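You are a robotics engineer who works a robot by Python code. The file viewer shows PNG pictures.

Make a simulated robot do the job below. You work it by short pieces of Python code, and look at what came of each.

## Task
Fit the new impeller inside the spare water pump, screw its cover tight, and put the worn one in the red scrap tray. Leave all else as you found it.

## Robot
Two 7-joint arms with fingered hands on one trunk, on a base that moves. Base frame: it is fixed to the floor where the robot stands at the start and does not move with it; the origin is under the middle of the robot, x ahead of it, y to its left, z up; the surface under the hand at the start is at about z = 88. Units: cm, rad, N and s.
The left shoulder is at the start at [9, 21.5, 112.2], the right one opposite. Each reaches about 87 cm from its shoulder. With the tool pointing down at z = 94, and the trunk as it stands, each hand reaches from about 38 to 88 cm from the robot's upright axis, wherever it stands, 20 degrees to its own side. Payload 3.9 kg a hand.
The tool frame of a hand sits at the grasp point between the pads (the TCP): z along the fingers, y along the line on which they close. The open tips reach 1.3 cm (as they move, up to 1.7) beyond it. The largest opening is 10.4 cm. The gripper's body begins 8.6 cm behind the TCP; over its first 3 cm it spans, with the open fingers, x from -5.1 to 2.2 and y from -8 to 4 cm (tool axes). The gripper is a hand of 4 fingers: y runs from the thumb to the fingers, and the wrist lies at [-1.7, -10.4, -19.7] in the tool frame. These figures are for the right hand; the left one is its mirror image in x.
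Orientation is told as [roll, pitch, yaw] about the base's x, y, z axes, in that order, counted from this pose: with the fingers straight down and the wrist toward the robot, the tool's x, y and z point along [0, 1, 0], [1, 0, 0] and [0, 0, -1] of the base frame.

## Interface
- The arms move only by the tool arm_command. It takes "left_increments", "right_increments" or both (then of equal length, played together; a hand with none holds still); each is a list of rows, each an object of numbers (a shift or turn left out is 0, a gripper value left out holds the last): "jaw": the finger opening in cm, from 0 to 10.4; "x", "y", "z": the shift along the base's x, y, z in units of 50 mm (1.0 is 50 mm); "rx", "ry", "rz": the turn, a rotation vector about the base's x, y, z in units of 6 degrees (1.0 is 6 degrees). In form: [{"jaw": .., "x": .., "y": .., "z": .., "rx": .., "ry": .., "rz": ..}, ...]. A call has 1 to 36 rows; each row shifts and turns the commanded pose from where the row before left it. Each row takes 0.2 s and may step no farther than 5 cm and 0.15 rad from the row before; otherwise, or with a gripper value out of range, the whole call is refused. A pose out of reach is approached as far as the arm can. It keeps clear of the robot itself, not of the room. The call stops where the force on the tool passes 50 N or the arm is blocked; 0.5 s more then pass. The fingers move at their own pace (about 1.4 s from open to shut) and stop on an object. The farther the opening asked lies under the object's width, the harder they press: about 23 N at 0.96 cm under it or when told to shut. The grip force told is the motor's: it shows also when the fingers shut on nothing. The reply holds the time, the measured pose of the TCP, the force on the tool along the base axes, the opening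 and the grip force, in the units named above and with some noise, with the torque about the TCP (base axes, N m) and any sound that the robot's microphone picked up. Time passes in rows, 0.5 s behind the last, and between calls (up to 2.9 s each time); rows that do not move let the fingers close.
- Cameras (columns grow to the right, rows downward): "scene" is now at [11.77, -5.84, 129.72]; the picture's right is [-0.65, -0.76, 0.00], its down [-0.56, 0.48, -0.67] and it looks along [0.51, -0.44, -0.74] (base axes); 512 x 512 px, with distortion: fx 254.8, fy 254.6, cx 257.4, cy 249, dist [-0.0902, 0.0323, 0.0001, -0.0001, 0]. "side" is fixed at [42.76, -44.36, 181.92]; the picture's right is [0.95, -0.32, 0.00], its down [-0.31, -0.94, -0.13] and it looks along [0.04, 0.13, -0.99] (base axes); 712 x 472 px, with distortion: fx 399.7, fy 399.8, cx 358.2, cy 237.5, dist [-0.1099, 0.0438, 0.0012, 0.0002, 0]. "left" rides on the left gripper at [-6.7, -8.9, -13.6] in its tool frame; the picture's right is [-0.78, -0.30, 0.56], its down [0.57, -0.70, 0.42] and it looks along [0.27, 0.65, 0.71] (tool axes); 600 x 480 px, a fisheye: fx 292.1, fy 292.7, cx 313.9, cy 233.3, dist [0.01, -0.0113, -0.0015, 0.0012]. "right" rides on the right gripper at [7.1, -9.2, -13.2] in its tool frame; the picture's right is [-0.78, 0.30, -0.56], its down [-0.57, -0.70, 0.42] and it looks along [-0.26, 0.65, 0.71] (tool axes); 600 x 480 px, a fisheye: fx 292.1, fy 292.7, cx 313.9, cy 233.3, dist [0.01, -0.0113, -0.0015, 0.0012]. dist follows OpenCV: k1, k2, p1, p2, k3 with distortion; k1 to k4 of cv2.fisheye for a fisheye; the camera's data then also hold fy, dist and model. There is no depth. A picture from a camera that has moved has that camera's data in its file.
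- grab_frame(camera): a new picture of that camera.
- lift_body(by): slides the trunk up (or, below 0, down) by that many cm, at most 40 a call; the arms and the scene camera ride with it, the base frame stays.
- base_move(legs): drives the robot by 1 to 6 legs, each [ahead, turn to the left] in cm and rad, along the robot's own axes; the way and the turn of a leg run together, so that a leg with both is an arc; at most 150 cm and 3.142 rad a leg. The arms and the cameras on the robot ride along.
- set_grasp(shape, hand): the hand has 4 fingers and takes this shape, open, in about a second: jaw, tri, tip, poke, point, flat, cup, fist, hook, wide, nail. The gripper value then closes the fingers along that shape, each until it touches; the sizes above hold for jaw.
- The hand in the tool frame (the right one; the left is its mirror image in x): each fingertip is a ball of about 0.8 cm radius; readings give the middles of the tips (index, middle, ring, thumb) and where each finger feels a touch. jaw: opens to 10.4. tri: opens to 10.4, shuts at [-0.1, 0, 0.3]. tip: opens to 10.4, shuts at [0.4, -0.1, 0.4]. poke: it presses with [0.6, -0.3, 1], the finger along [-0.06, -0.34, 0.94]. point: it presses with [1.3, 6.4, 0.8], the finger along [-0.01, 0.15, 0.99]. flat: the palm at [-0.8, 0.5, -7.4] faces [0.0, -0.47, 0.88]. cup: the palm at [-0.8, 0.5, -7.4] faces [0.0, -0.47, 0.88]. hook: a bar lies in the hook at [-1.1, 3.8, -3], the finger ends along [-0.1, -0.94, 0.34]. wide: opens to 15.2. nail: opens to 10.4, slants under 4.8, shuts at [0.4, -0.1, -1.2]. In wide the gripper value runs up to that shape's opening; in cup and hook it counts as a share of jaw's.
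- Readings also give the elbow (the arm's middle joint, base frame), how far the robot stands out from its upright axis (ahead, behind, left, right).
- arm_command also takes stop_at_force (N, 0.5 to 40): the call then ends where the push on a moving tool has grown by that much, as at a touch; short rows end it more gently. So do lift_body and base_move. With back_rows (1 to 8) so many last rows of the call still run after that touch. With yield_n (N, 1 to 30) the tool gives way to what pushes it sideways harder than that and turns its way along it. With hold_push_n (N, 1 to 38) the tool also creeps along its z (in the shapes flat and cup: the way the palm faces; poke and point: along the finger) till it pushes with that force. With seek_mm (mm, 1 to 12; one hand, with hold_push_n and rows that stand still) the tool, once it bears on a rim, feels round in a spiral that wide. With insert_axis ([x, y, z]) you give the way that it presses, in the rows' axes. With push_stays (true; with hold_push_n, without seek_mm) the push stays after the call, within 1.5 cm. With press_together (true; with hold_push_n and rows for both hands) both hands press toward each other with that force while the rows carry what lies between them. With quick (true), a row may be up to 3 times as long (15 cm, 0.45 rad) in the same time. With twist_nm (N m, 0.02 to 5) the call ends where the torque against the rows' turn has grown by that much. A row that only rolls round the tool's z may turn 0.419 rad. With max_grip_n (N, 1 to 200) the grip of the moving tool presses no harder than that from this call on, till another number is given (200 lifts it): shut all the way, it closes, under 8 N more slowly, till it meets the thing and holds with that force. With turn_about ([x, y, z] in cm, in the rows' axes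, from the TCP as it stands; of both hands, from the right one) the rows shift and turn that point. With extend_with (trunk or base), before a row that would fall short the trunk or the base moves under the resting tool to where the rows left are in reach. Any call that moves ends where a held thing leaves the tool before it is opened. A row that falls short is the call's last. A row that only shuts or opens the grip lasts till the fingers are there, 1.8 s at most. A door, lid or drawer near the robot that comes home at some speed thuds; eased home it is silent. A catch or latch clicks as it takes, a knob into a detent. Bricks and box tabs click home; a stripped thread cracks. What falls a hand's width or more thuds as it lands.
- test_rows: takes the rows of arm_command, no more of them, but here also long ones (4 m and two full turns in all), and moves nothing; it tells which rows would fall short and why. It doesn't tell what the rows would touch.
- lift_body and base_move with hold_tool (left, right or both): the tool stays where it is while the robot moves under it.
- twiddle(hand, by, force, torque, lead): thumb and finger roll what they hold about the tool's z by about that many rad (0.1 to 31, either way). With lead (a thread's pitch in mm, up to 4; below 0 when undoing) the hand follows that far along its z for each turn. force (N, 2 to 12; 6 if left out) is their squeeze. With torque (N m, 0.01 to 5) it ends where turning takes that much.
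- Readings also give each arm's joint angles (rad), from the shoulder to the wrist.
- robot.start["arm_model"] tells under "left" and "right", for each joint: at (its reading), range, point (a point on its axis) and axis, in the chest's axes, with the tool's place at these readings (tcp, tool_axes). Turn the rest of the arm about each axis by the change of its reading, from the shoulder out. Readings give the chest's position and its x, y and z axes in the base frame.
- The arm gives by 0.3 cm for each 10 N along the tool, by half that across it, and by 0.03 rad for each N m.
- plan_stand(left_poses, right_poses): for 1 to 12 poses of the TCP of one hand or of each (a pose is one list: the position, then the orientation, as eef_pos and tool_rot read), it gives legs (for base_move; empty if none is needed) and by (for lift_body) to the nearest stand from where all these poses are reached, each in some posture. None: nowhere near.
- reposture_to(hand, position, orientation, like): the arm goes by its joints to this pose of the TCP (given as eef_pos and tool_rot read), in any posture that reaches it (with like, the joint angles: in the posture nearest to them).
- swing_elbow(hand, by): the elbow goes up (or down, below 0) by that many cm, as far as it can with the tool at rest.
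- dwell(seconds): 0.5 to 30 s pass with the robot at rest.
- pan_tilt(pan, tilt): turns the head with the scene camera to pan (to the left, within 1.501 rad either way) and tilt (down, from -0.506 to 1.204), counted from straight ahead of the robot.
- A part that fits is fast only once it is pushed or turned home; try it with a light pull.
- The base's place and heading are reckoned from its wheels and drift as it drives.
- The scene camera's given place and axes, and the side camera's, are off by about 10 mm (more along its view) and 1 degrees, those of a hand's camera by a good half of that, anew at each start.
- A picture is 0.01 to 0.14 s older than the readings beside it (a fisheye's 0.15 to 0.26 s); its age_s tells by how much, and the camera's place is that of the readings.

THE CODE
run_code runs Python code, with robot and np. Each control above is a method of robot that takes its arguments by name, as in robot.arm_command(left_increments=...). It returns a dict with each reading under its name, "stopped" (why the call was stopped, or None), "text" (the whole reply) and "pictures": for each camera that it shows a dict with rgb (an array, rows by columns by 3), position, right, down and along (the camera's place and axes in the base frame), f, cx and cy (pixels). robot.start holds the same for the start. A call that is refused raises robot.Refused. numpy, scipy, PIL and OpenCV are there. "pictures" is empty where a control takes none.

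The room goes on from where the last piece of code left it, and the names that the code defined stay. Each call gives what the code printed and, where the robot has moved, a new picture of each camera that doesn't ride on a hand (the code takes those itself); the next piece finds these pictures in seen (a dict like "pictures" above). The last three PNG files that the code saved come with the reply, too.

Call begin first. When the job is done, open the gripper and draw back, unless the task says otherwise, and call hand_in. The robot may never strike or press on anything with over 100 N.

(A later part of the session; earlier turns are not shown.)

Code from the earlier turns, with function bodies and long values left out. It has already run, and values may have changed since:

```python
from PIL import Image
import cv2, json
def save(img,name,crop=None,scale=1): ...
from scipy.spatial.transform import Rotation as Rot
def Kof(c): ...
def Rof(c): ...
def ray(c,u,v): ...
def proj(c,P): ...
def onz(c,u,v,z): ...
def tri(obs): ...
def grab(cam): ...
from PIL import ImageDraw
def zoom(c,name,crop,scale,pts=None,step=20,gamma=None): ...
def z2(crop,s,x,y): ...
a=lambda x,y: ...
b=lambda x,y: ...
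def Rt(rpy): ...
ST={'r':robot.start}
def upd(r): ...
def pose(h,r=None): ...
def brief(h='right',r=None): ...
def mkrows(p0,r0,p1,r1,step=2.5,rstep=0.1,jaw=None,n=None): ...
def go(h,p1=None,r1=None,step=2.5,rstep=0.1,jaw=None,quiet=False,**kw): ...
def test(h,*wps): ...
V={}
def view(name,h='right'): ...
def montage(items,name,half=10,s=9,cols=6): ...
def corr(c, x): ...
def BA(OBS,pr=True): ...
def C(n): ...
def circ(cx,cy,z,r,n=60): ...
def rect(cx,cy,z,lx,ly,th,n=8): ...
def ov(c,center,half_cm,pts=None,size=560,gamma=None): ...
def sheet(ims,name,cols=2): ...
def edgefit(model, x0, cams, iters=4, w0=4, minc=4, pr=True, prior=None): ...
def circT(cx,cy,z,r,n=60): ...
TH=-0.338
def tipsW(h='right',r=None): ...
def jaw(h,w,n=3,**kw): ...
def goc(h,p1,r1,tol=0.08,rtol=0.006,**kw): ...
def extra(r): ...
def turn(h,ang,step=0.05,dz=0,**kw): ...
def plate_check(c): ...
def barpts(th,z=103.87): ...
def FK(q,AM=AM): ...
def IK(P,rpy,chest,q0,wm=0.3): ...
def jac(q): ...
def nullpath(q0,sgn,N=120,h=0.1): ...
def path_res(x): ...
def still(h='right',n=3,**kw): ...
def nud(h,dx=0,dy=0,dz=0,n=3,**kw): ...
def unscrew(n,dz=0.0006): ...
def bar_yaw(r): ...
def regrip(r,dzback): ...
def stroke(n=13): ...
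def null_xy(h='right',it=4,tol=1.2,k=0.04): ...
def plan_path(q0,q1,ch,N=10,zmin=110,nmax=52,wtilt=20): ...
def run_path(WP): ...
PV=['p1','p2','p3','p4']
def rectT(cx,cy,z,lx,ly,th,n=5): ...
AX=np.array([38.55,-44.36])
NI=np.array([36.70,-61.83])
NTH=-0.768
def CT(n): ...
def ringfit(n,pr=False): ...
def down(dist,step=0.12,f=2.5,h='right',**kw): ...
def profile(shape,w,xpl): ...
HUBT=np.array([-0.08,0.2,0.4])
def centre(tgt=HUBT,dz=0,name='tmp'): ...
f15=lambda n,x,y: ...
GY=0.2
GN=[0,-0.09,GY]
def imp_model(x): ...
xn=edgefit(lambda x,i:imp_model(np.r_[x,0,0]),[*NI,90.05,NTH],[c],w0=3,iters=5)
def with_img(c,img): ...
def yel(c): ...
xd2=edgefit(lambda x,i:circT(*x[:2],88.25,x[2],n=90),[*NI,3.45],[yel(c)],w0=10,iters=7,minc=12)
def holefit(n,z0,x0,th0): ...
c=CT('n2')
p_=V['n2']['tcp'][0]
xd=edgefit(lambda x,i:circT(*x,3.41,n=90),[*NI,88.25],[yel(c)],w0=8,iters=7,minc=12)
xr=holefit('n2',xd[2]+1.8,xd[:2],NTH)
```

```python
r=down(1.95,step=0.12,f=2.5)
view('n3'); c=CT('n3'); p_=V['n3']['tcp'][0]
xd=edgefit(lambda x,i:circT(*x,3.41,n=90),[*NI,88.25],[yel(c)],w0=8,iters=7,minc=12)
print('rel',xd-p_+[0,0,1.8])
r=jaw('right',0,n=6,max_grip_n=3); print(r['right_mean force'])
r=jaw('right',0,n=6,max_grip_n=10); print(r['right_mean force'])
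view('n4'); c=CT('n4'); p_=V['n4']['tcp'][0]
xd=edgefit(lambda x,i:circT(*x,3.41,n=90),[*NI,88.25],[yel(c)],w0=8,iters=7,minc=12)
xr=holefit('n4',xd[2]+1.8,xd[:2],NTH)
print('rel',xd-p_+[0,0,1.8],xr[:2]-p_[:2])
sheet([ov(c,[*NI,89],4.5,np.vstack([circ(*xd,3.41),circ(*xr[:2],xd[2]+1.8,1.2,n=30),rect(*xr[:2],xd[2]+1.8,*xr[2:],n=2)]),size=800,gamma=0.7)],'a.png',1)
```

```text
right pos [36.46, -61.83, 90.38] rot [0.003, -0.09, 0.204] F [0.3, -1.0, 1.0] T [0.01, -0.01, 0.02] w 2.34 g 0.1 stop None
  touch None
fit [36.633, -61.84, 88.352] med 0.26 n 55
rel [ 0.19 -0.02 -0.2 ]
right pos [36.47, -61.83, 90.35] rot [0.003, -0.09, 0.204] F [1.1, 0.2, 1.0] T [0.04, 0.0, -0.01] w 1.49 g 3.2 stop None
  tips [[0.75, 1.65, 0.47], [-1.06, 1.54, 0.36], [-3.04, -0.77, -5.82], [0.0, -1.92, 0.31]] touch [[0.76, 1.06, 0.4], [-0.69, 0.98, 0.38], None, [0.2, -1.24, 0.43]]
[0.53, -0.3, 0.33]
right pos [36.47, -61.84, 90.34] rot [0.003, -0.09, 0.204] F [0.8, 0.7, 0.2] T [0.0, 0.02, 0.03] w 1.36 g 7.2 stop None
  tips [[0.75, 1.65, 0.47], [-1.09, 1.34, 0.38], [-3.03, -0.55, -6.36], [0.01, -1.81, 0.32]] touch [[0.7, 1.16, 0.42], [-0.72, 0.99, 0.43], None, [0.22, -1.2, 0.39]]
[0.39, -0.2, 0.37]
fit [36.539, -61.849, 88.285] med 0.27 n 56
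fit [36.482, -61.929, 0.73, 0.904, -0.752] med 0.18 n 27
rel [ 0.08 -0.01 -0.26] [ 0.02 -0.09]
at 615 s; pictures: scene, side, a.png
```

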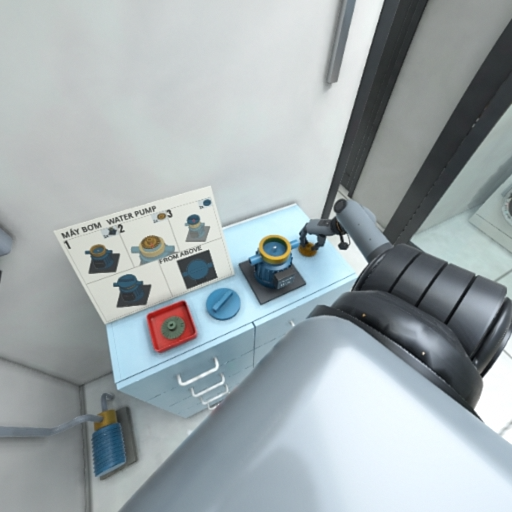

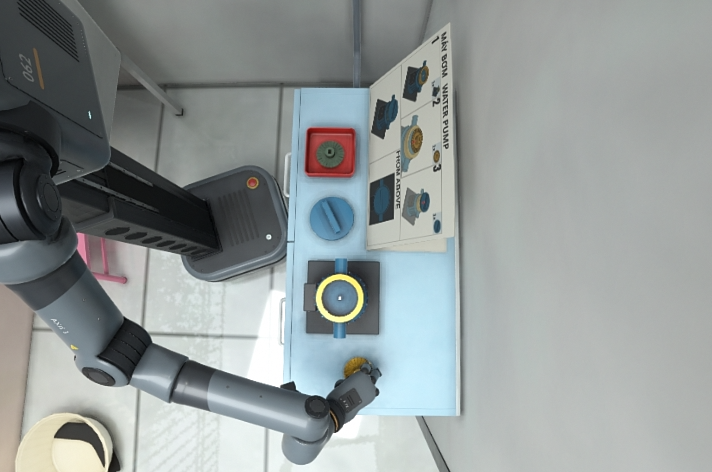

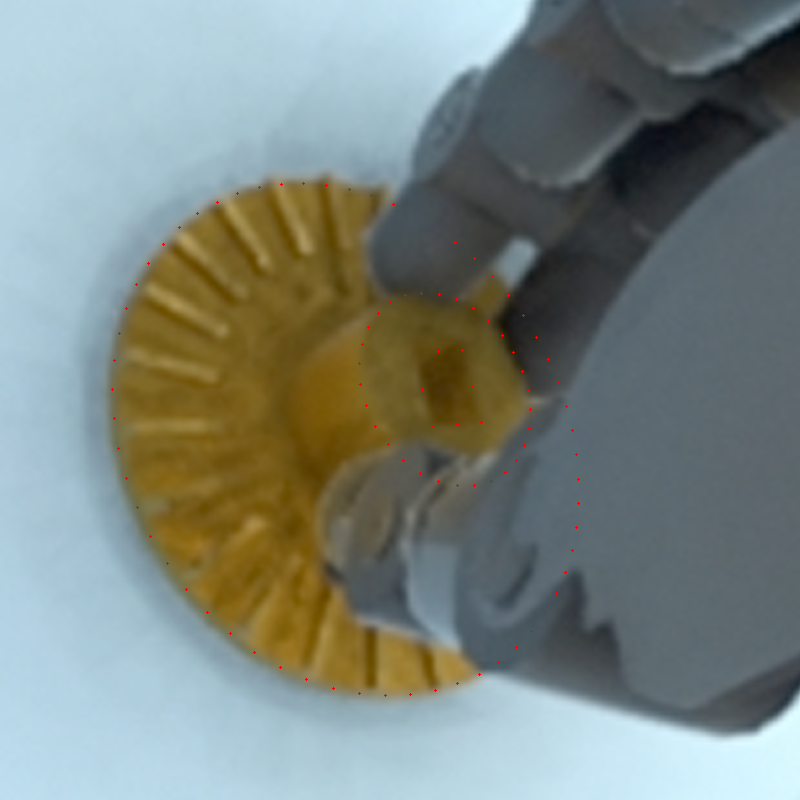

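```python
jaw('right',2.2,n=4)
r=down(0.2,step=0.05,f=2.5)
r=jaw('right',0,n=6,max_grip_n=3); print(r['right_mean force'])
r=jaw('right',0,n=8,max_grip_n=12); print(r['right_mean force'])
def disc_rel(n,x0,z0):
    c=CT(n); p_=V[n]['tcp'][0]
    xd=edgefit(lambda x,i:circT(*x,3.41,n=90),[*x0,z0],[yel(c)],w0=8,iters=7,minc=12); print('hub top rel',xd-p_+[0,0,1.8]); return xd
view('n5'); xd=disc_rel('n5',NI,88.25)
for i in range(4): r=nud('right',dz=0.3,n=2)
r=down(-1.5,step=0.5,f=4)
view('n6'); print(ST['r']['right_mean force'])
sheet([ov(CT(n),V[n]['tcp'][0]+[0,0,-1],4.5,None,size=600,gamma=0.7) for n in ['n5','n6']],'a.png',2)
```

```text
right pos [36.45, -61.83, 90.33] rot [0.003, -0.09, 0.204] F [-0.1, -0.2, 0.8] T [0.01, -0.01, -0.02] w 2.13 g 0.1 stop None
  tips [[0.78, 1.9, 0.46], [-1.06, 1.86, 0.41], [-2.99, -0.69, -5.5], [-0.03, -2.02, 0.33]] touch None
right pos [36.57, -61.87, 90.27] rot [0.003, -0.09, 0.204] F [-0.1, -0.3, 1.2] T [-0.03, 0.01, 0.0] w 2.14 g 0.0 stop stopped in row 3 (right hand): the force on the tool changed by as much as was asked; the commanded pose now lies on the row's line, as far along as the tool got
  touch [None, None, None, [0.29, -1.25, 0.35]]
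   >> stopped in row 3 (right hand): the force on the tool changed by as much as was asked; the commanded pose now lies on the row's line, as far along as the tool got
right pos [36.59, -61.87, 90.25] rot [0.003, -0.09, 0.204] F [-0.5, -0.7, -0.2] T [-0.01, 0.04, 0.02] w 1.65 g 3.5 stop None
  tips [[0.81, 1.76, 0.41], [-1.16, 1.41, 0.44], [-2.99, -0.69, -5.87], [-0.07, -1.94, 0.35]] touch [[0.73, 1.1, 0.44], [-0.61, 0.99, 0.28], None, [0.13, -1.19, 0.43]]
[0.04, -0.5, 0.29]
right pos [36.6, -61.86, 90.24] rot [0.0, -0.091, 0.205] F [-0.8, -0.7, 0.5] T [0.0, -0.03, 0.01] w 1.52 g 11.9 stop None
  tips [[0.78, 1.59, 0.35], [-1.04, 1.21, 0.44], [-3.02, -0.53, -6.38], [-0.05, -1.65, 0.22]] touch [[0.68, 1.08, 0.39], [-0.53, 0.97, 0.3], None, [0.04, -1.13, 0.26]]
[-0.04, -0.23, 0.11]
fit [36.67, -61.755, 88.256] med 0.29 n 54
hub top rel [ 0.07  0.11 -0.18]
[36.45, -61.98, 90.44] [0.002, -0.089, 0.205] mF [-0.1, 0.03, -1.18] T [0.0, -0.02, 0.03] w 1.42 g 12.0
[36.44, -61.88, 90.91] [0.002, -0.089, 0.205] mF [0.12, 0.48, -1.24] T [0.0, -0.01, 0.01] w 1.41 g 11.8
[36.55, -61.97, 91.26] [0.002, -0.089, 0.205] mF [-0.31, 0.45, -1.55] T [-0.02, 0.01, -0.02] w 1.41 g 12.0
[36.46, -61.85, 91.41] [0.002, -0.089, 0.205] mF [-0.06, -0.11, -1.14] T [0.02, 0.03, 0.0] w 1.41 g 12.0
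right pos [36.38, -61.83, 92.97] rot [0.004, -0.089, 0.206] F [0.2, 0.0, -2.0] T [-0.02, 0.0, -0.01] w 1.41 g 11.7 stop None
  touch [[0.7, 1.16, 0.37], [-0.62, 0.86, 0.35], None, [0.1, -1.11, 0.29]]
[0.19, -0.18, -1.7]
at 630 s; pictures: scene, side, a.png
```

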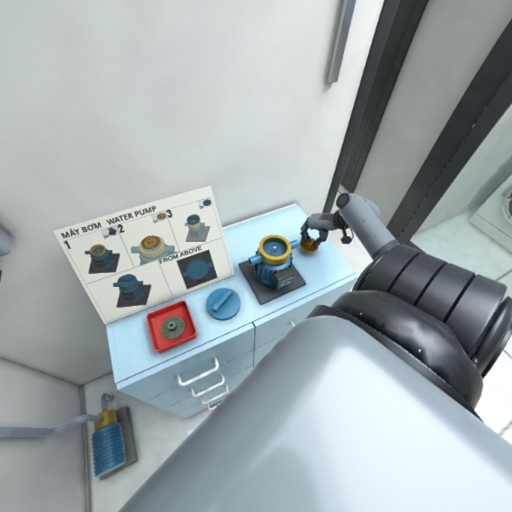

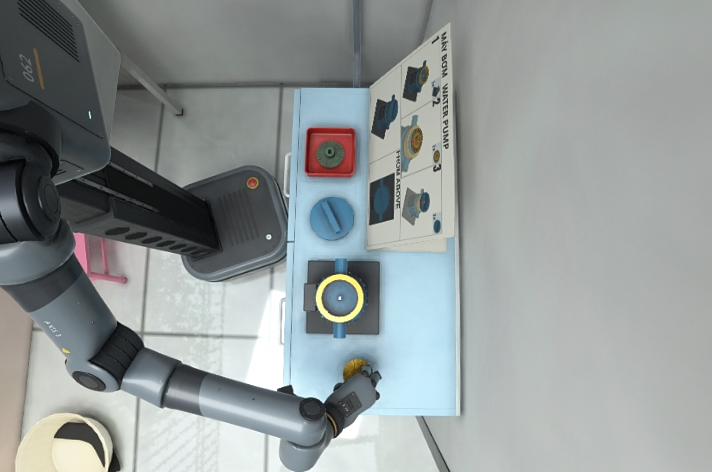

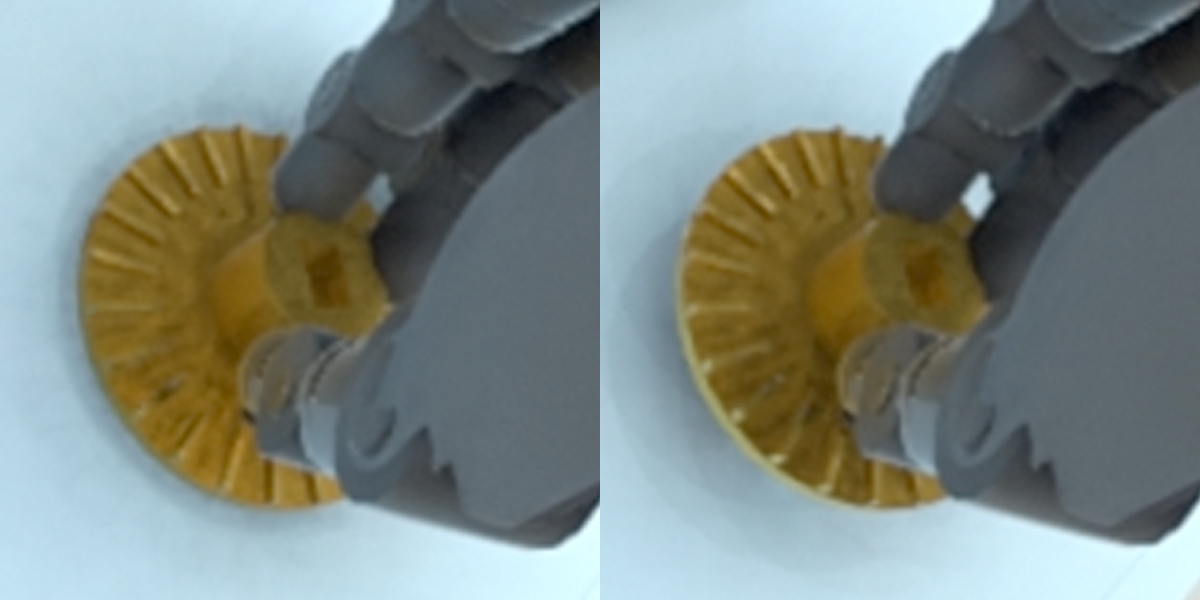

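```python
def avg_view(name,k=4,h='right'):
    upd(robot.dwell(seconds=0.5)); cs=[grab(h) for _ in range(k)]; c=dict(cs[0]); c['rgb']=np.mean([x['rgb'] for x in cs],0).round().astype(np.uint8); c['tcp']=pose(h); V[name]=c; return c
def topdown(c,ctr,half=4,s=70,gamma=0.8):
    xx,yy=np.meshgrid(np.arange(-half,half,1/s),np.arange(half,-half,-1/s))
    P=np.stack([xx.ravel()+ctr[0],yy.ravel()+ctr[1],np.full(xx.size,ctr[2])],1)
    uv=proj(c,P).astype(np.float32); im=cv2.remap(c['rgb'],uv[:,0].reshape(xx.shape),uv[:,1].reshape(xx.shape),cv2.INTER_CUBIC)
    return Image.fromarray((255*(im/255.)**gamma).astype(np.uint8))
def rays(im,th,n,r0,r1,s=70,col=(255,0,0)):
    d=ImageDraw.Draw(im); m=im.width/2
    for k in range(n):
        a_=th+2*np.pi*k/n; d.line([m+s*r0*np.cos(a_),m-s*r0*np.sin(a_),m+s*r1*np.cos(a_),m-s*r1*np.sin(a_)],fill=col)
    return im
def drect(im,lx,ly,th,s=70,dx=0,dy=0):
    d=ImageDraw.Draw(im); m=im.width/2
    for x,y,_ in rect(dx,dy,0,lx,ly,th,n=3): d.ellipse([m+s*x-1,m-s*y-1,m+s*x+1,m-s*y+1],fill=(255,0,0))
    return im
avg_view('n7'); p_=V['n7']['tcp'][0]
xd7=disc_rel('n7',p_[:2]+[0.07,0.11],p_[2]-2.0)
xd2=disc_rel('n2',NI,88.25)
ims=[]
for n,xd in (('n2',xd2),('n7',xd7)):
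    ims.append(rays(topdown(CT(n),xd+[0,0,0.4]),NTH,24,3.5,3.9))
for n,xd in (('n2',xd2),('n7',xd7)):
    ims.append(drect(topdown(CT(n),xd+[0,0,1.8],half=2,s=140),0.73,1.04,NTH,s=140))
sheet(ims,'a.png',2)
```

```text
fit [36.608, -61.81, 90.818] med 0.25 n 50
hub top rel [ 0.22  0.05 -0.36]
fit [36.704, -61.89, 88.273] med 0.26 n 74
hub top rel [ 0.26  0.04 -2.05]
at 633 s; pictures: scene, side, a.png
```

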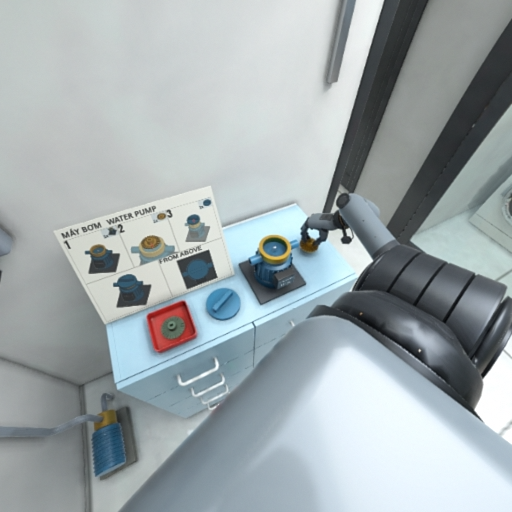

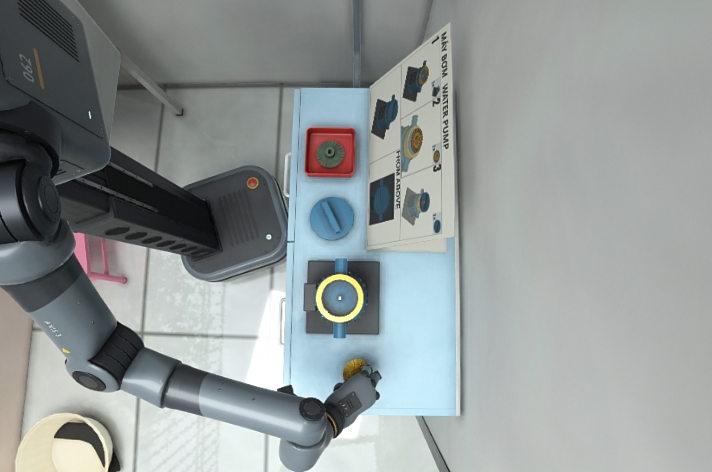

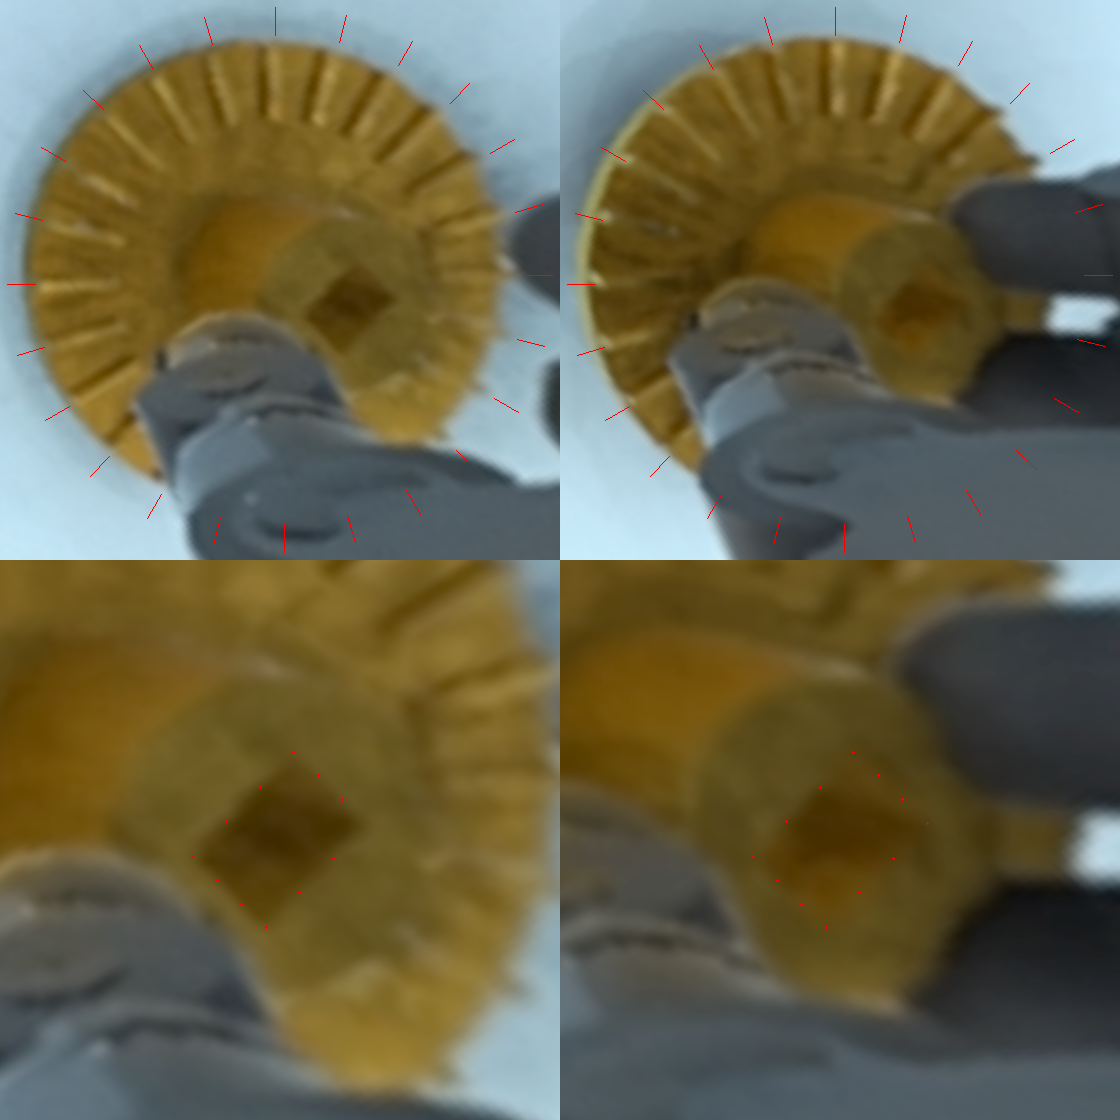

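```python
HT=Rt(V['n5']['tcp'][1]).T@np.array([0.07,0.11,-0.18]); print('hub top in tool',HT)
GI=[0.002,-0.09,0.205+(TH-NTH)]
go('right',[37,-62.5,108.5],GN,step=1.2)
go('right',[*(AX-(Rt(GI)@HT)[:2]),108.5],GI,step=1.2,rstep=0.05); print(ST['r']['right_joint angles'],ST['r']['right_touch'])
def ringfit2(n,hubtop=None,pr=False):
    c=CT(n); p_,r_=V[n]['tcp']; R=Rt(r_)
    # leave out ring points hidden by the held disc or the hand
    a,b=circT(*AX,102.93,3.70,n=90); a2,b2=circT(*AX,102.93,4.755,n=90); P=np.vstack([a,a2]); uv=proj(c,P)
    keep=np.ones(len(P),bool)
    if hubtop is not None:
        hp=p_+R@hubtop; poly=proj(c,np.vstack([circ(hp[0],hp[1],hp[2]-2.05,3.75),circ(hp[0],hp[1],hp[2]-1.3,3.75)])).astype(np.float32); hull=cv2.convexHull(poly)
        keep&=np.array([cv2.pointPolygonTest(hull,(float(u),float(v)),False)<0 for u,v in uv])
    hand=np.array([(283,322),(283,300),(300,290),(297,240),(330,205),(380,160),(600,160),(600,480),(380,372),(310,360)],np.float32)
    keep&=np.array([cv2.pointPolygonTest(hand,(float(u),float(v)),False)<0 for u,v in uv])
    def m(x,i):
        a,b=circT(*x,3.70,n=90); a2,b2=circT(*x,4.755,n=90); return np.vstack([a,a2])[keep],np.vstack([b,b2])[keep]
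    x=edgefit(m,[*AX,102.93],[c],w0=4,iters=6,pr=pr)
    return x,x-p_,m(x,0)[0]
avg_view('i1'); x,d,pts=ringfit2('i1',HT,True); hub=Rt(pose('right')[1])@HT
print('ring rel',d,'hub rel',hub,'err',(d-hub)[:2])
hp=pose('right')[0]+hub
sheet([ov(CT('i1'),[*AX,104],6.5,np.vstack([pts,circ(hp[0],hp[1],hp[2]-1.8,3.42),rect(*hp,0.73,1.04,TH,n=2),rect(x[0],x[1],x[2]-0.15,0.43,0.71,TH,n=1)]),size=900,gamma=0.8)],'a.png',1)
```

```text
hub top in tool [0.09 0.07 0.19]
right pos [37.16, -62.65, 108.34] rot [-0.001, -0.089, 0.195] F [0.1, 0.8, -1.8] T [-0.02, 0.03, 0.0] w 1.36 g 11.4 stop None
right pos [38.52, -44.22, 108.61] rot [-0.002, -0.094, 0.641] F [-0.2, -0.2, -1.9] T [0.01, 0.02, -0.04] w 1.37 g 12.4 stop None
[-0.496, 0.754, 0.517, 2.128, 1.412, -1.267, -0.724] [[0.73, 1.01, 0.4], [-0.61, 0.98, 0.28], None, [0.08, -1.22, 0.34]]
fit [38.769, -44.234, 102.819] med 0.24 n 98
ring rel [ 0.23  0.05 -5.75] hub rel [ 0.02  0.13 -0.18] err [ 0.21 -0.08]
at 643 s; pictures: scene, side, a.png
```

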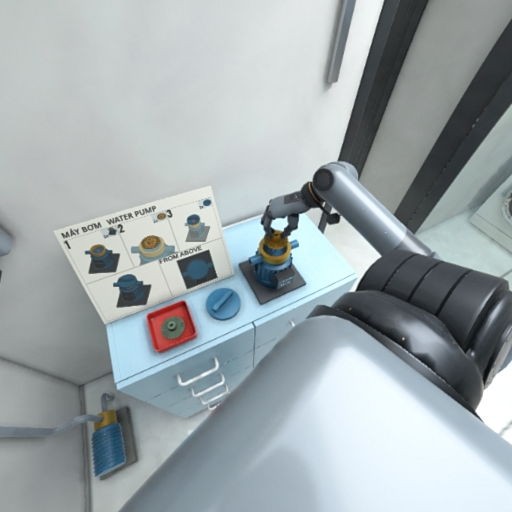

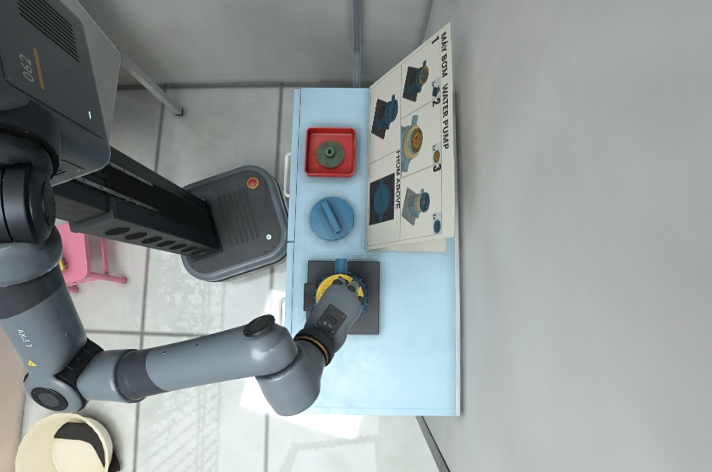

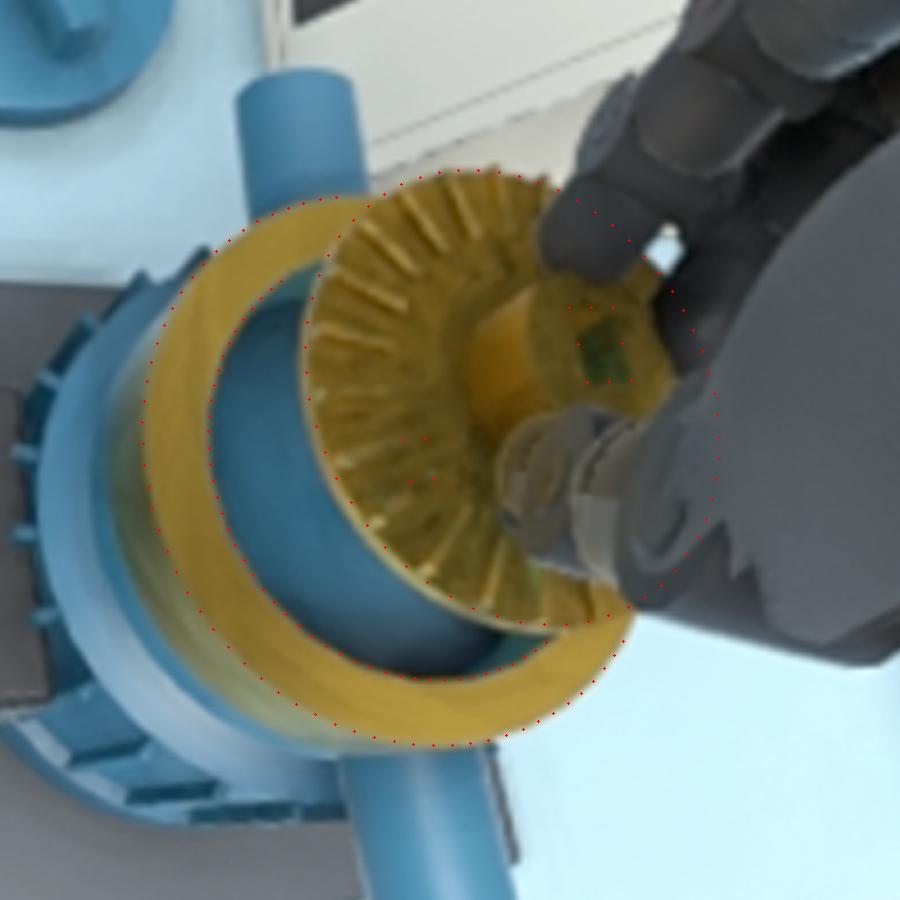

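```python
nud('right',dx=0.15,dy=-0.08,dz=-1.5); nud('right',dz=-1.45)
def chk(n):
    avg_view(n); x,d,pts=ringfit2(n,HT,True); hub=Rt(pose('right')[1])@HT
    print('ring rel',d,'hub rel',hub,'err',(d-hub)[:2],'gap',hub[2]-2.05-d[2],pose('right'))
    hp=pose('right')[0]+hub
    sheet([ov(CT(n),[*AX,103.5],5.8,np.vstack([pts,circ(hp[0],hp[1],hp[2]-1.8,3.42),rect(*hp,0.73,1.04,TH,n=2)]),size=900,gamma=0.8)],'a.png',1)
    return (d-hub)
e=chk('i2')
```

```text
[38.76, -44.32, 107.16] [0.0, -0.094, 0.641] mF [-0.04, 0.11, -1.92] T [0.02, -0.02, -0.02] w 1.41 g 11.9
[38.7, -44.43, 105.59] [0.0, -0.094, 0.641] mF [-0.27, 0.07, -1.63] T [-0.02, 0.0, 0.0] w 1.41 g 12.2
fit [38.753, -44.279, 102.821] med 0.23 n 95
ring rel [ 0.05  0.15 -2.77] hub rel [ 0.02  0.13 -0.18] err [0.04 0.02] gap 0.539737014007732 (array([ 38.7 , -44.43, 105.59]), array([ 0.  , -0.09,  0.64]))
at 649 s; pictures: scene, side, a.png
```

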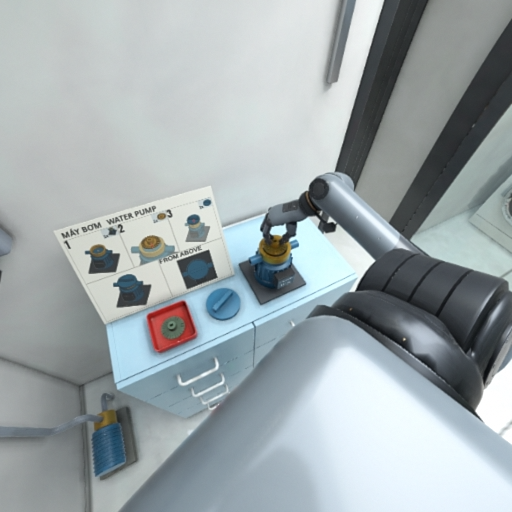

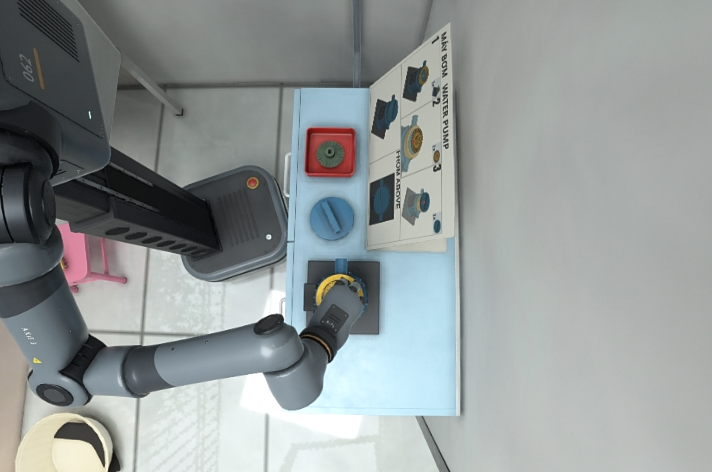

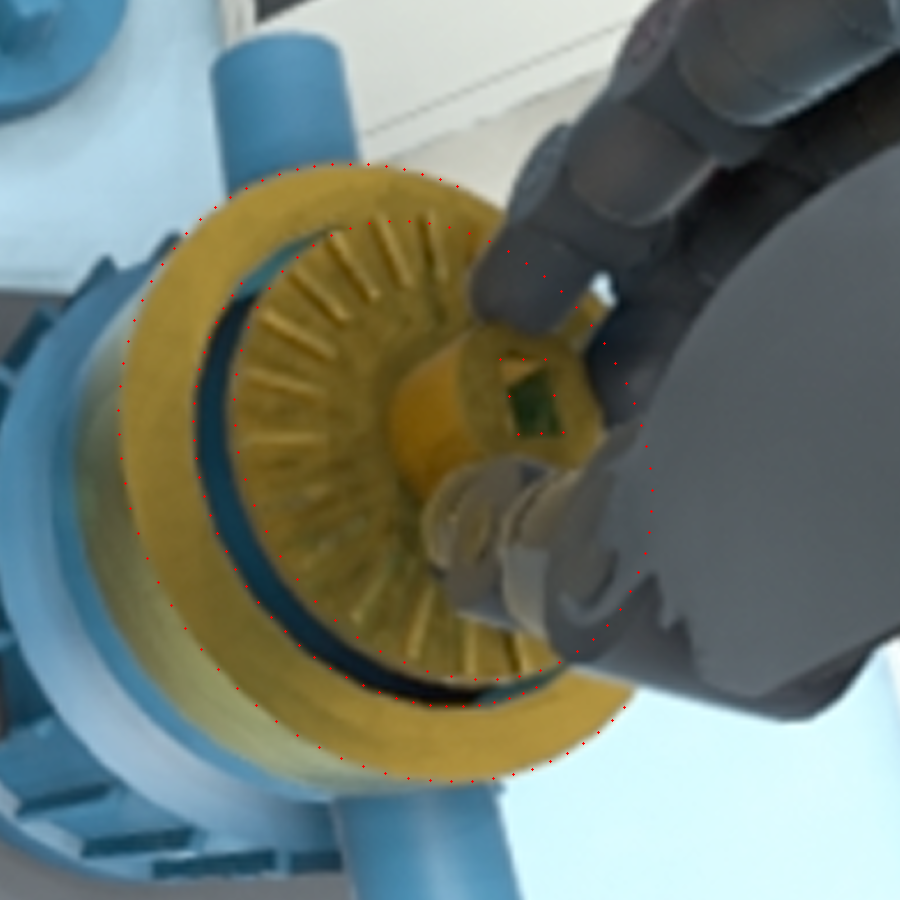

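```python
nud('right',dx=0.03,dy=0.02,dz=-0.1)
r=down(1.4,step=0.06,f=2.5)
r=still(n=4); print(r['right_mean force'])
e=chk('i3')
```

```text
[38.74, -44.44, 105.59] [0.0, -0.094, 0.641] mF [0.45, 0.06, -1.49] T [-0.01, -0.01, 0.01] w 1.42 g 11.9
right pos [38.78, -44.55, 104.55] rot [0.0, -0.094, 0.641] F [-0.7, -0.7, -1.8] T [-0.03, 0.02, 0.02] w 1.42 g 11.9 stop stopped in row 19 (right hand): the force on the tool changed by as much as was asked; the commanded pose now lies on the row's line, as far along as the tool got
  touch [[0.69, 1.07, 0.38], [-0.61, 0.95, 0.38], None, [0.01, -1.13, 0.3]]
   >> stopped in row 19 (right hand): the force on the tool changed by as much as was asked; the commanded pose now lies on the row's line, as far along as the tool got
[-1.06, -0.32, -1.95]
fit [38.912, -44.403, 102.92] med 0.24 n 68
ring rel [ 0.13  0.15 -1.63] hub rel [ 0.02  0.13 -0.18] err [0.11 0.02] gap -0.5996874141954387 (array([ 38.78, -44.55, 104.55]), array([ 0.  , -0.09,  0.64]))
at 658 s; pictures: scene, side, a.png
```

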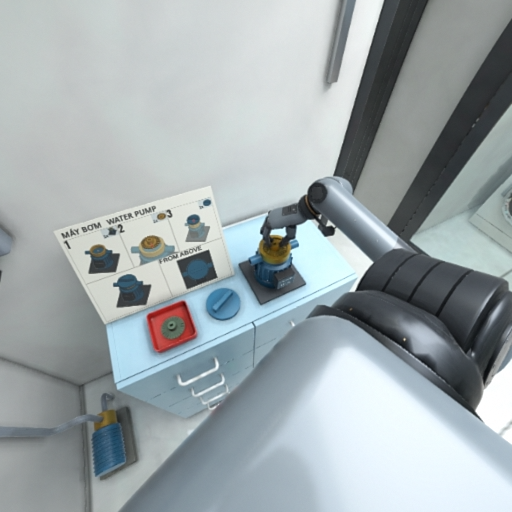

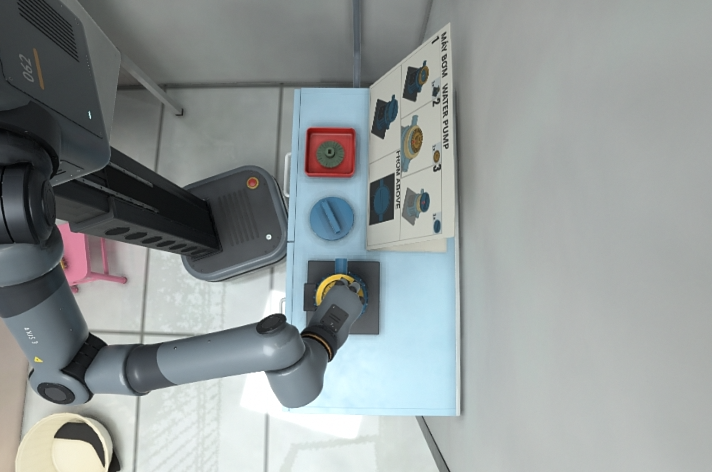

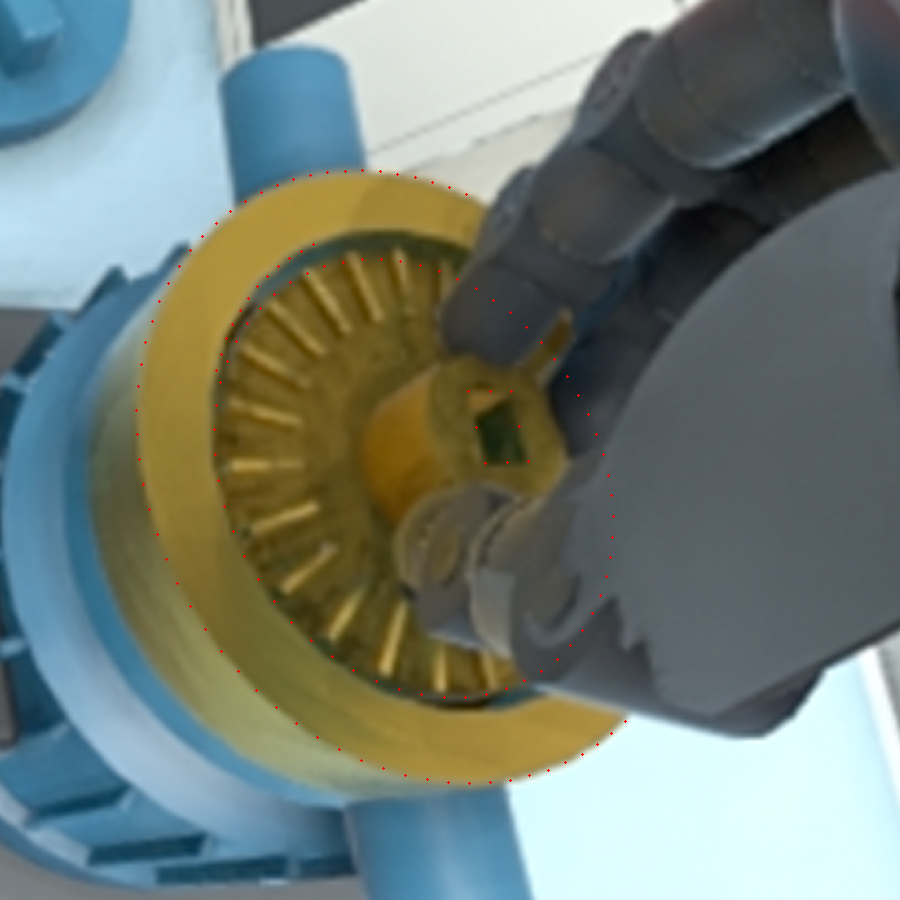

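```python
nud('right',dx=-0.06,dy=-0.02)
for i in range(8):
    r=nud('right',dz=-0.17); F=r['right_mean force']
    if F[2]>1.5 or np.hypot(F[0],F[1])>4: break
print(r['right_touch'])
e=chk('i4')
```

```text
[38.77, -44.55, 104.56] [0.0, -0.094, 0.641] mF [-0.85, -0.84, -1.92] T [0.01, 0.02, 0.0] w 1.46 g 12.2
[38.75, -44.33, 104.42] [0.0, -0.094, 0.641] mF [-1.0, -1.36, -0.82] T [-0.05, 0.01, 0.03] w 1.46 g 11.9
[38.64, -44.37, 104.25] [0.0, -0.094, 0.641] mF [-0.54, -1.06, -0.77] T [-0.01, 0.03, -0.01] w 1.46 g 11.7
[38.61, -44.49, 104.05] [0.0, -0.094, 0.641] mF [-1.43, -1.26, -0.92] T [-0.03, 0.07, 0.0] w 1.45 g 12.6
[38.74, -44.41, 103.86] [0.0, -0.094, 0.641] mF [-1.0, -0.54, -1.2] T [0.02, -0.01, -0.01] w 1.43 g 12.2
[38.61, -44.38, 103.84] [0.0, -0.094, 0.641] mF [-0.87, -1.81, -0.9] T [-0.01, -0.03, 0.01] w 1.43 g 12.7
[38.65, -44.51, 103.59] [0.0, -0.094, 0.641] mF [-0.98, -0.95, -0.91] T [-0.02, 0.0, -0.01] w 1.43 g 11.5
[38.59, -44.44, 103.3] [-0.002, -0.094, 0.641] mF [-1.25, -2.11, -1.08] T [-0.02, 0.04, -0.01] w 1.41 g 12.2
[38.62, -44.41, 103.21] [0.0, -0.094, 0.641] mF [-1.28, -2.13, 0.36] T [-0.04, 0.06, 0.0] w 1.4 g 12.4
[[0.72, 1.09, 0.43], [-0.64, 0.86, 0.32], None, [0.17, -1.12, 0.32]]
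fit [38.767, -44.272, 102.925] med 0.23 n 65
ring rel [ 0.16  0.14 -0.29] hub rel [ 0.02  0.13 -0.18] err [0.14 0.01] gap -1.9444049721096754 (array([ 38.61, -44.41, 103.21]), array([ 0.  , -0.09,  0.64]))
at 671 s; pictures: scene, side, a.png
```

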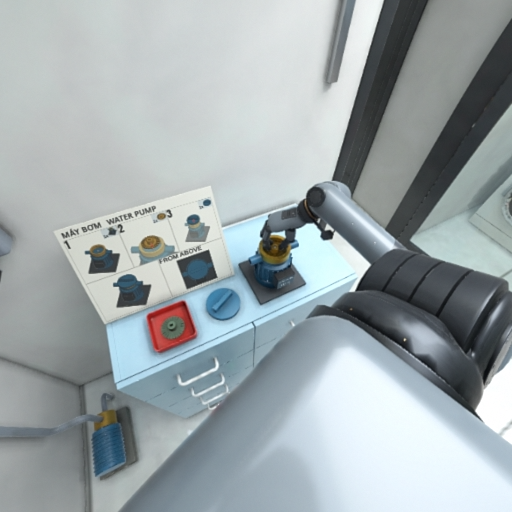

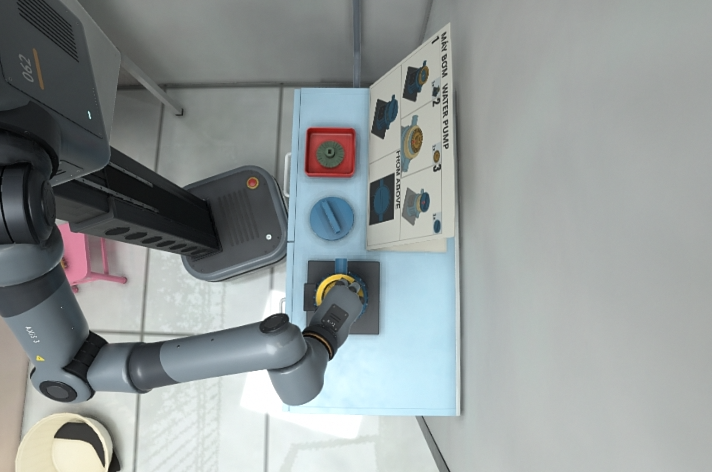

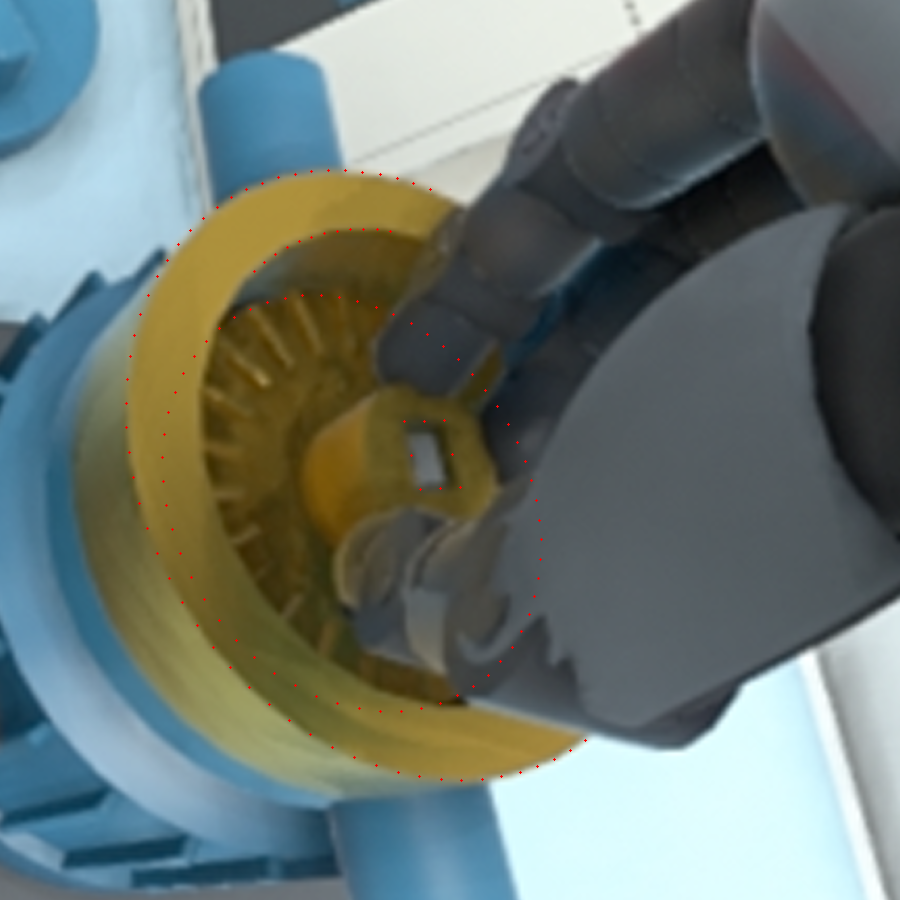

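```python
for i in range(5):
    r=nud('right',dz=-0.1); F=r['right_mean force']; print('   ',r['right_touch'])
    if F[2]>5: break
r=nud('right',dz=0.1)
r=jaw('right',2.15,n=4); print(r['right_mean force'])
r=down(-1.5,step=0.15,f=4)
go('right',[*AX,109],[0,0,0.64],step=1.0,jaw=6)
avg_view('j1')
go('right',[46.5,-47.5,109],[0,0,0.2],step=2.0); avg_view('j2')
go('right',[*AX,109],[0,0,TH],step=2.0); avg_view('j3')
go('right',[*AX,109],[0,0,-1.3],step=2.0); avg_view('j4')
JV=['j1','j2','j3','j4']
sheet([ov(C(n),[*AX,102],5.5,None) for n in JV],'a.png',2)
```

```text
[38.63, -44.41, 103.18] [-0.002, -0.094, 0.641] mF [-2.0, -1.96, 1.38] T [0.01, 0.01, -0.05] w 1.46 g 12.4
    [[0.67, 1.15, 0.36], [-0.56, 0.88, 0.35], None, [0.05, -1.09, 0.27]]
[38.63, -44.41, 103.18] [-0.002, -0.094, 0.641] mF [-2.19, -1.79, 1.96] T [-0.01, 0.03, 0.0] w 1.46 g 12.3
    [[0.67, 1.14, 0.42], [-0.64, 0.89, 0.25], None, [0.09, -1.08, 0.31]]
[38.62, -44.4, 103.16] [-0.004, -0.095, 0.639] mF [-1.34, -2.6, 3.79] T [0.02, 0.0, -0.02] w 1.43 g 12.5
    [[0.66, 1.12, 0.37], [-0.66, 0.89, 0.31], None, [0.07, -1.05, 0.34]]
[38.69, -44.38, 103.16] [-0.004, -0.095, 0.639] mF [-2.52, -2.21, 5.39] T [0.02, 0.01, 0.01] w 1.46 g 11.7
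    [[0.64, 1.01, 0.38], [-0.62, 0.88, 0.3], None, [0.05, -1.11, 0.35]]
[38.69, -44.38, 103.17] [-0.004, -0.095, 0.639] mF [-1.42, -3.6, 4.76] T [0.0, -0.01, 0.02] w 1.48 g 12.2
right pos [38.59, -44.41, 103.28] rot [0.0, -0.093, 0.64] F [-0.6, -0.1, -0.3] T [-0.02, 0.01, 0.0] w 1.95 g 0.0 stop None
  tips [[0.78, 1.88, 0.42], [-1.13, 1.46, 0.38], [-3.02, -0.53, -6.38], [-0.02, -1.98, 0.27]] touch None
[-0.71, -0.47, -0.15]
right pos [38.66, -44.44, 104.43] rot [0.0, -0.093, 0.64] F [-0.8, -0.4, 0.3] T [-0.02, -0.02, 0.0] w 2.0 g 0.1 stop None
  touch None
right pos [38.6, -44.28, 109.0] rot [0.001, 0.0, 0.638] F [-0.5, -0.9, -0.2] T [0.0, 0.03, 0.0] w 6.02 g 0.0 stop None
right pos [46.39, -47.41, 109.03] rot [-0.003, -0.002, 0.203] F [-0.8, 0.0, -0.4] T [0.0, -0.01, 0.0] w 5.98 g 0.2 stop None
right pos [38.53, -44.35, 109.01] rot [-0.001, -0.003, -0.339] F [-0.3, -0.6, 0.6] T [0.02, -0.01, -0.02] w 5.98 g 0.2 stop None
right pos [38.52, -44.33, 109.06] rot [-0.003, 0.004, -1.306] F [-0.5, -0.2, -0.1] T [0.03, -0.01, -0.02] w 5.98 g 0.1 stop None
at 696 s; pictures: scene, side, a.png
```

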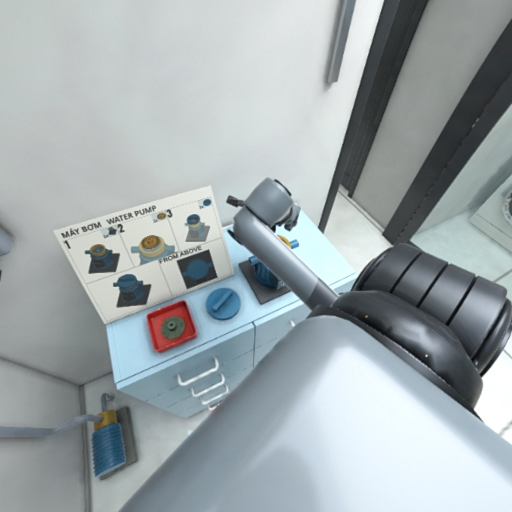

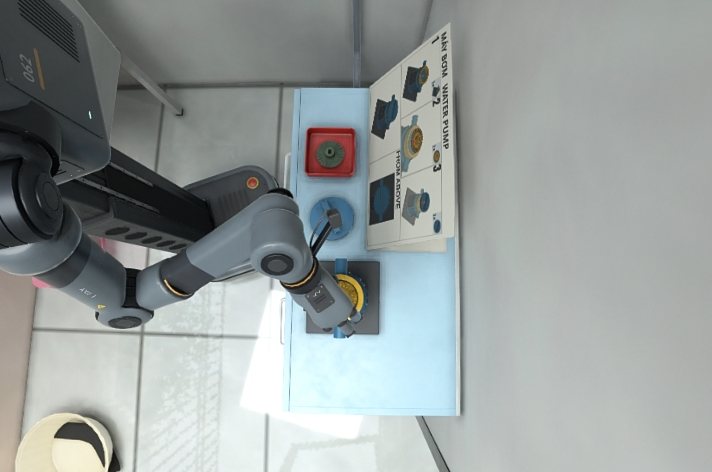

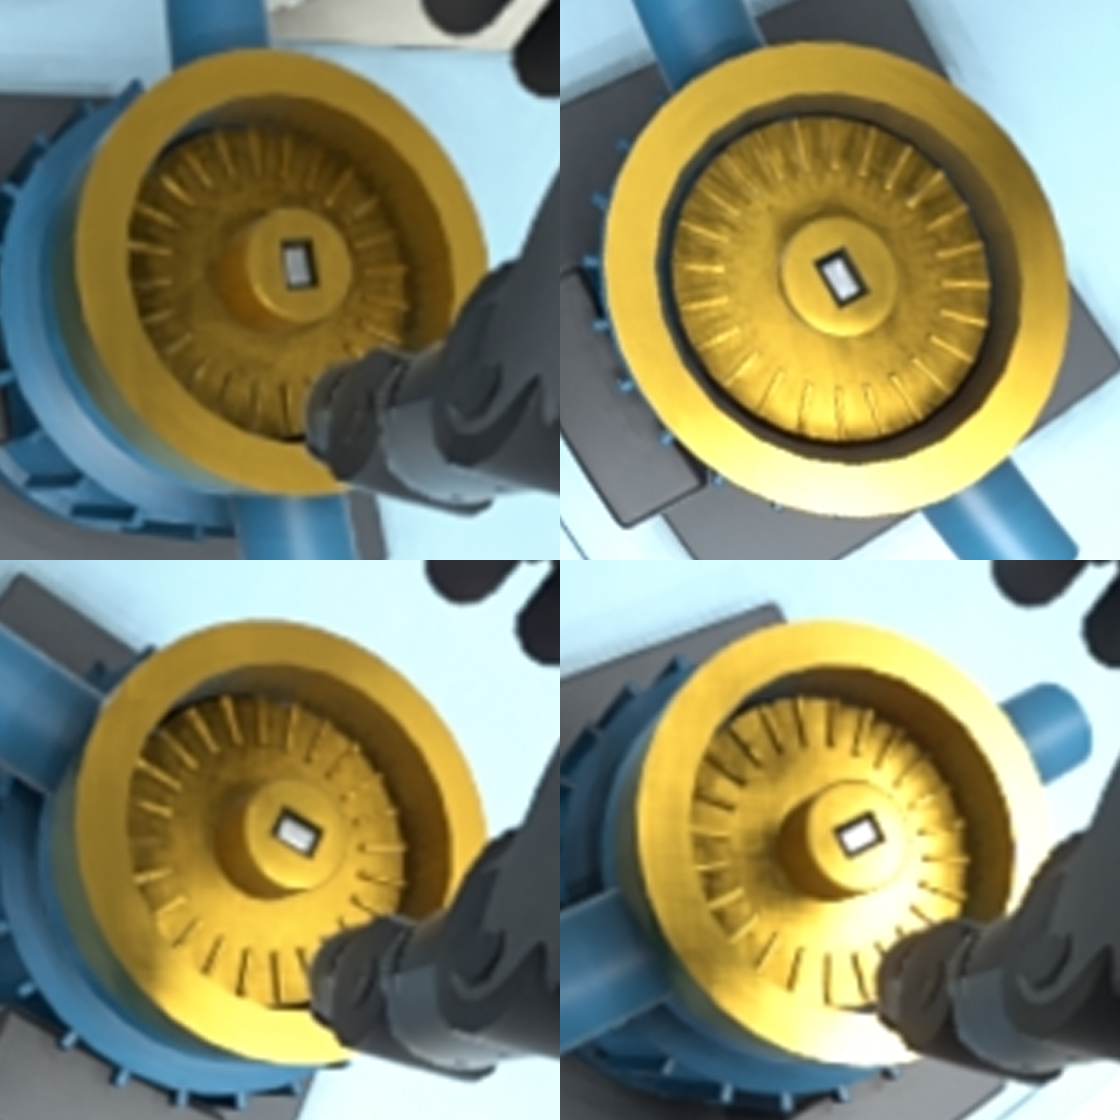

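```python
def heights(names):
    cams=[C(n) for n in names]
    xi=edgefit(lambda x,i:circT(*x),[*AX,102.93,3.7],cams,w0=4,iters=5)
    xh=edgefit(lambda x,i:circT(*x,n=40),[*xi[:2],xi[2]-0.1,1.2],cams,w0=2,iters=4)
    xs=edgefit(lambda x,i:rectT(*x),[*xi[:2],xi[2]-0.19,0.43,0.71,TH],cams,w0=1.5,iters=4)
    xr=edgefit(lambda x,i:rectT(*x),[*xi[:2],xi[2]-0.1,0.76,1.06,TH],cams,w0=1.0,iters=1)
    print('hub-ring',round(xh[2]-xi[2],3),'shaft-ring',round(xs[2]-xi[2],3))
    return xi,xh,xs
heights(PV); xi,xh,xs=heights(JV)
sheet([ov(C(n),[*AX,102.8],2,None,size=400) for n in ['p1','p2','p3','j2','j3','j4']],'a.png',3)
```

```text
fit [38.565, -44.358, 102.935, 3.699] med 0.26 n 200
fit [38.547, -44.355, 102.828, 1.198] med 0.28 n 141
fit [38.534, -44.362, 102.752, 0.45, 0.711, -0.354] med 0.25 n 68
fit [38.571, -44.363, 102.878, 0.634, 1.046, -0.325] med 0.2 n 54
hub-ring -0.107 shaft-ring -0.183
fit [38.499, -44.257, 103.204, 3.641] med 0.25 n 218
fit [38.488, -44.222, 103.207, 1.161] med 0.25 n 141
fit [38.492, -44.26, 103.022, 0.407, 0.707, -0.345] med 0.25 n 80
fit [38.516, -44.26, 103.103, 0.723, 1.028, -0.352] med 0.21 n 62
hub-ring 0.003 shaft-ring -0.182
at 696 s; pictures: a.png
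```

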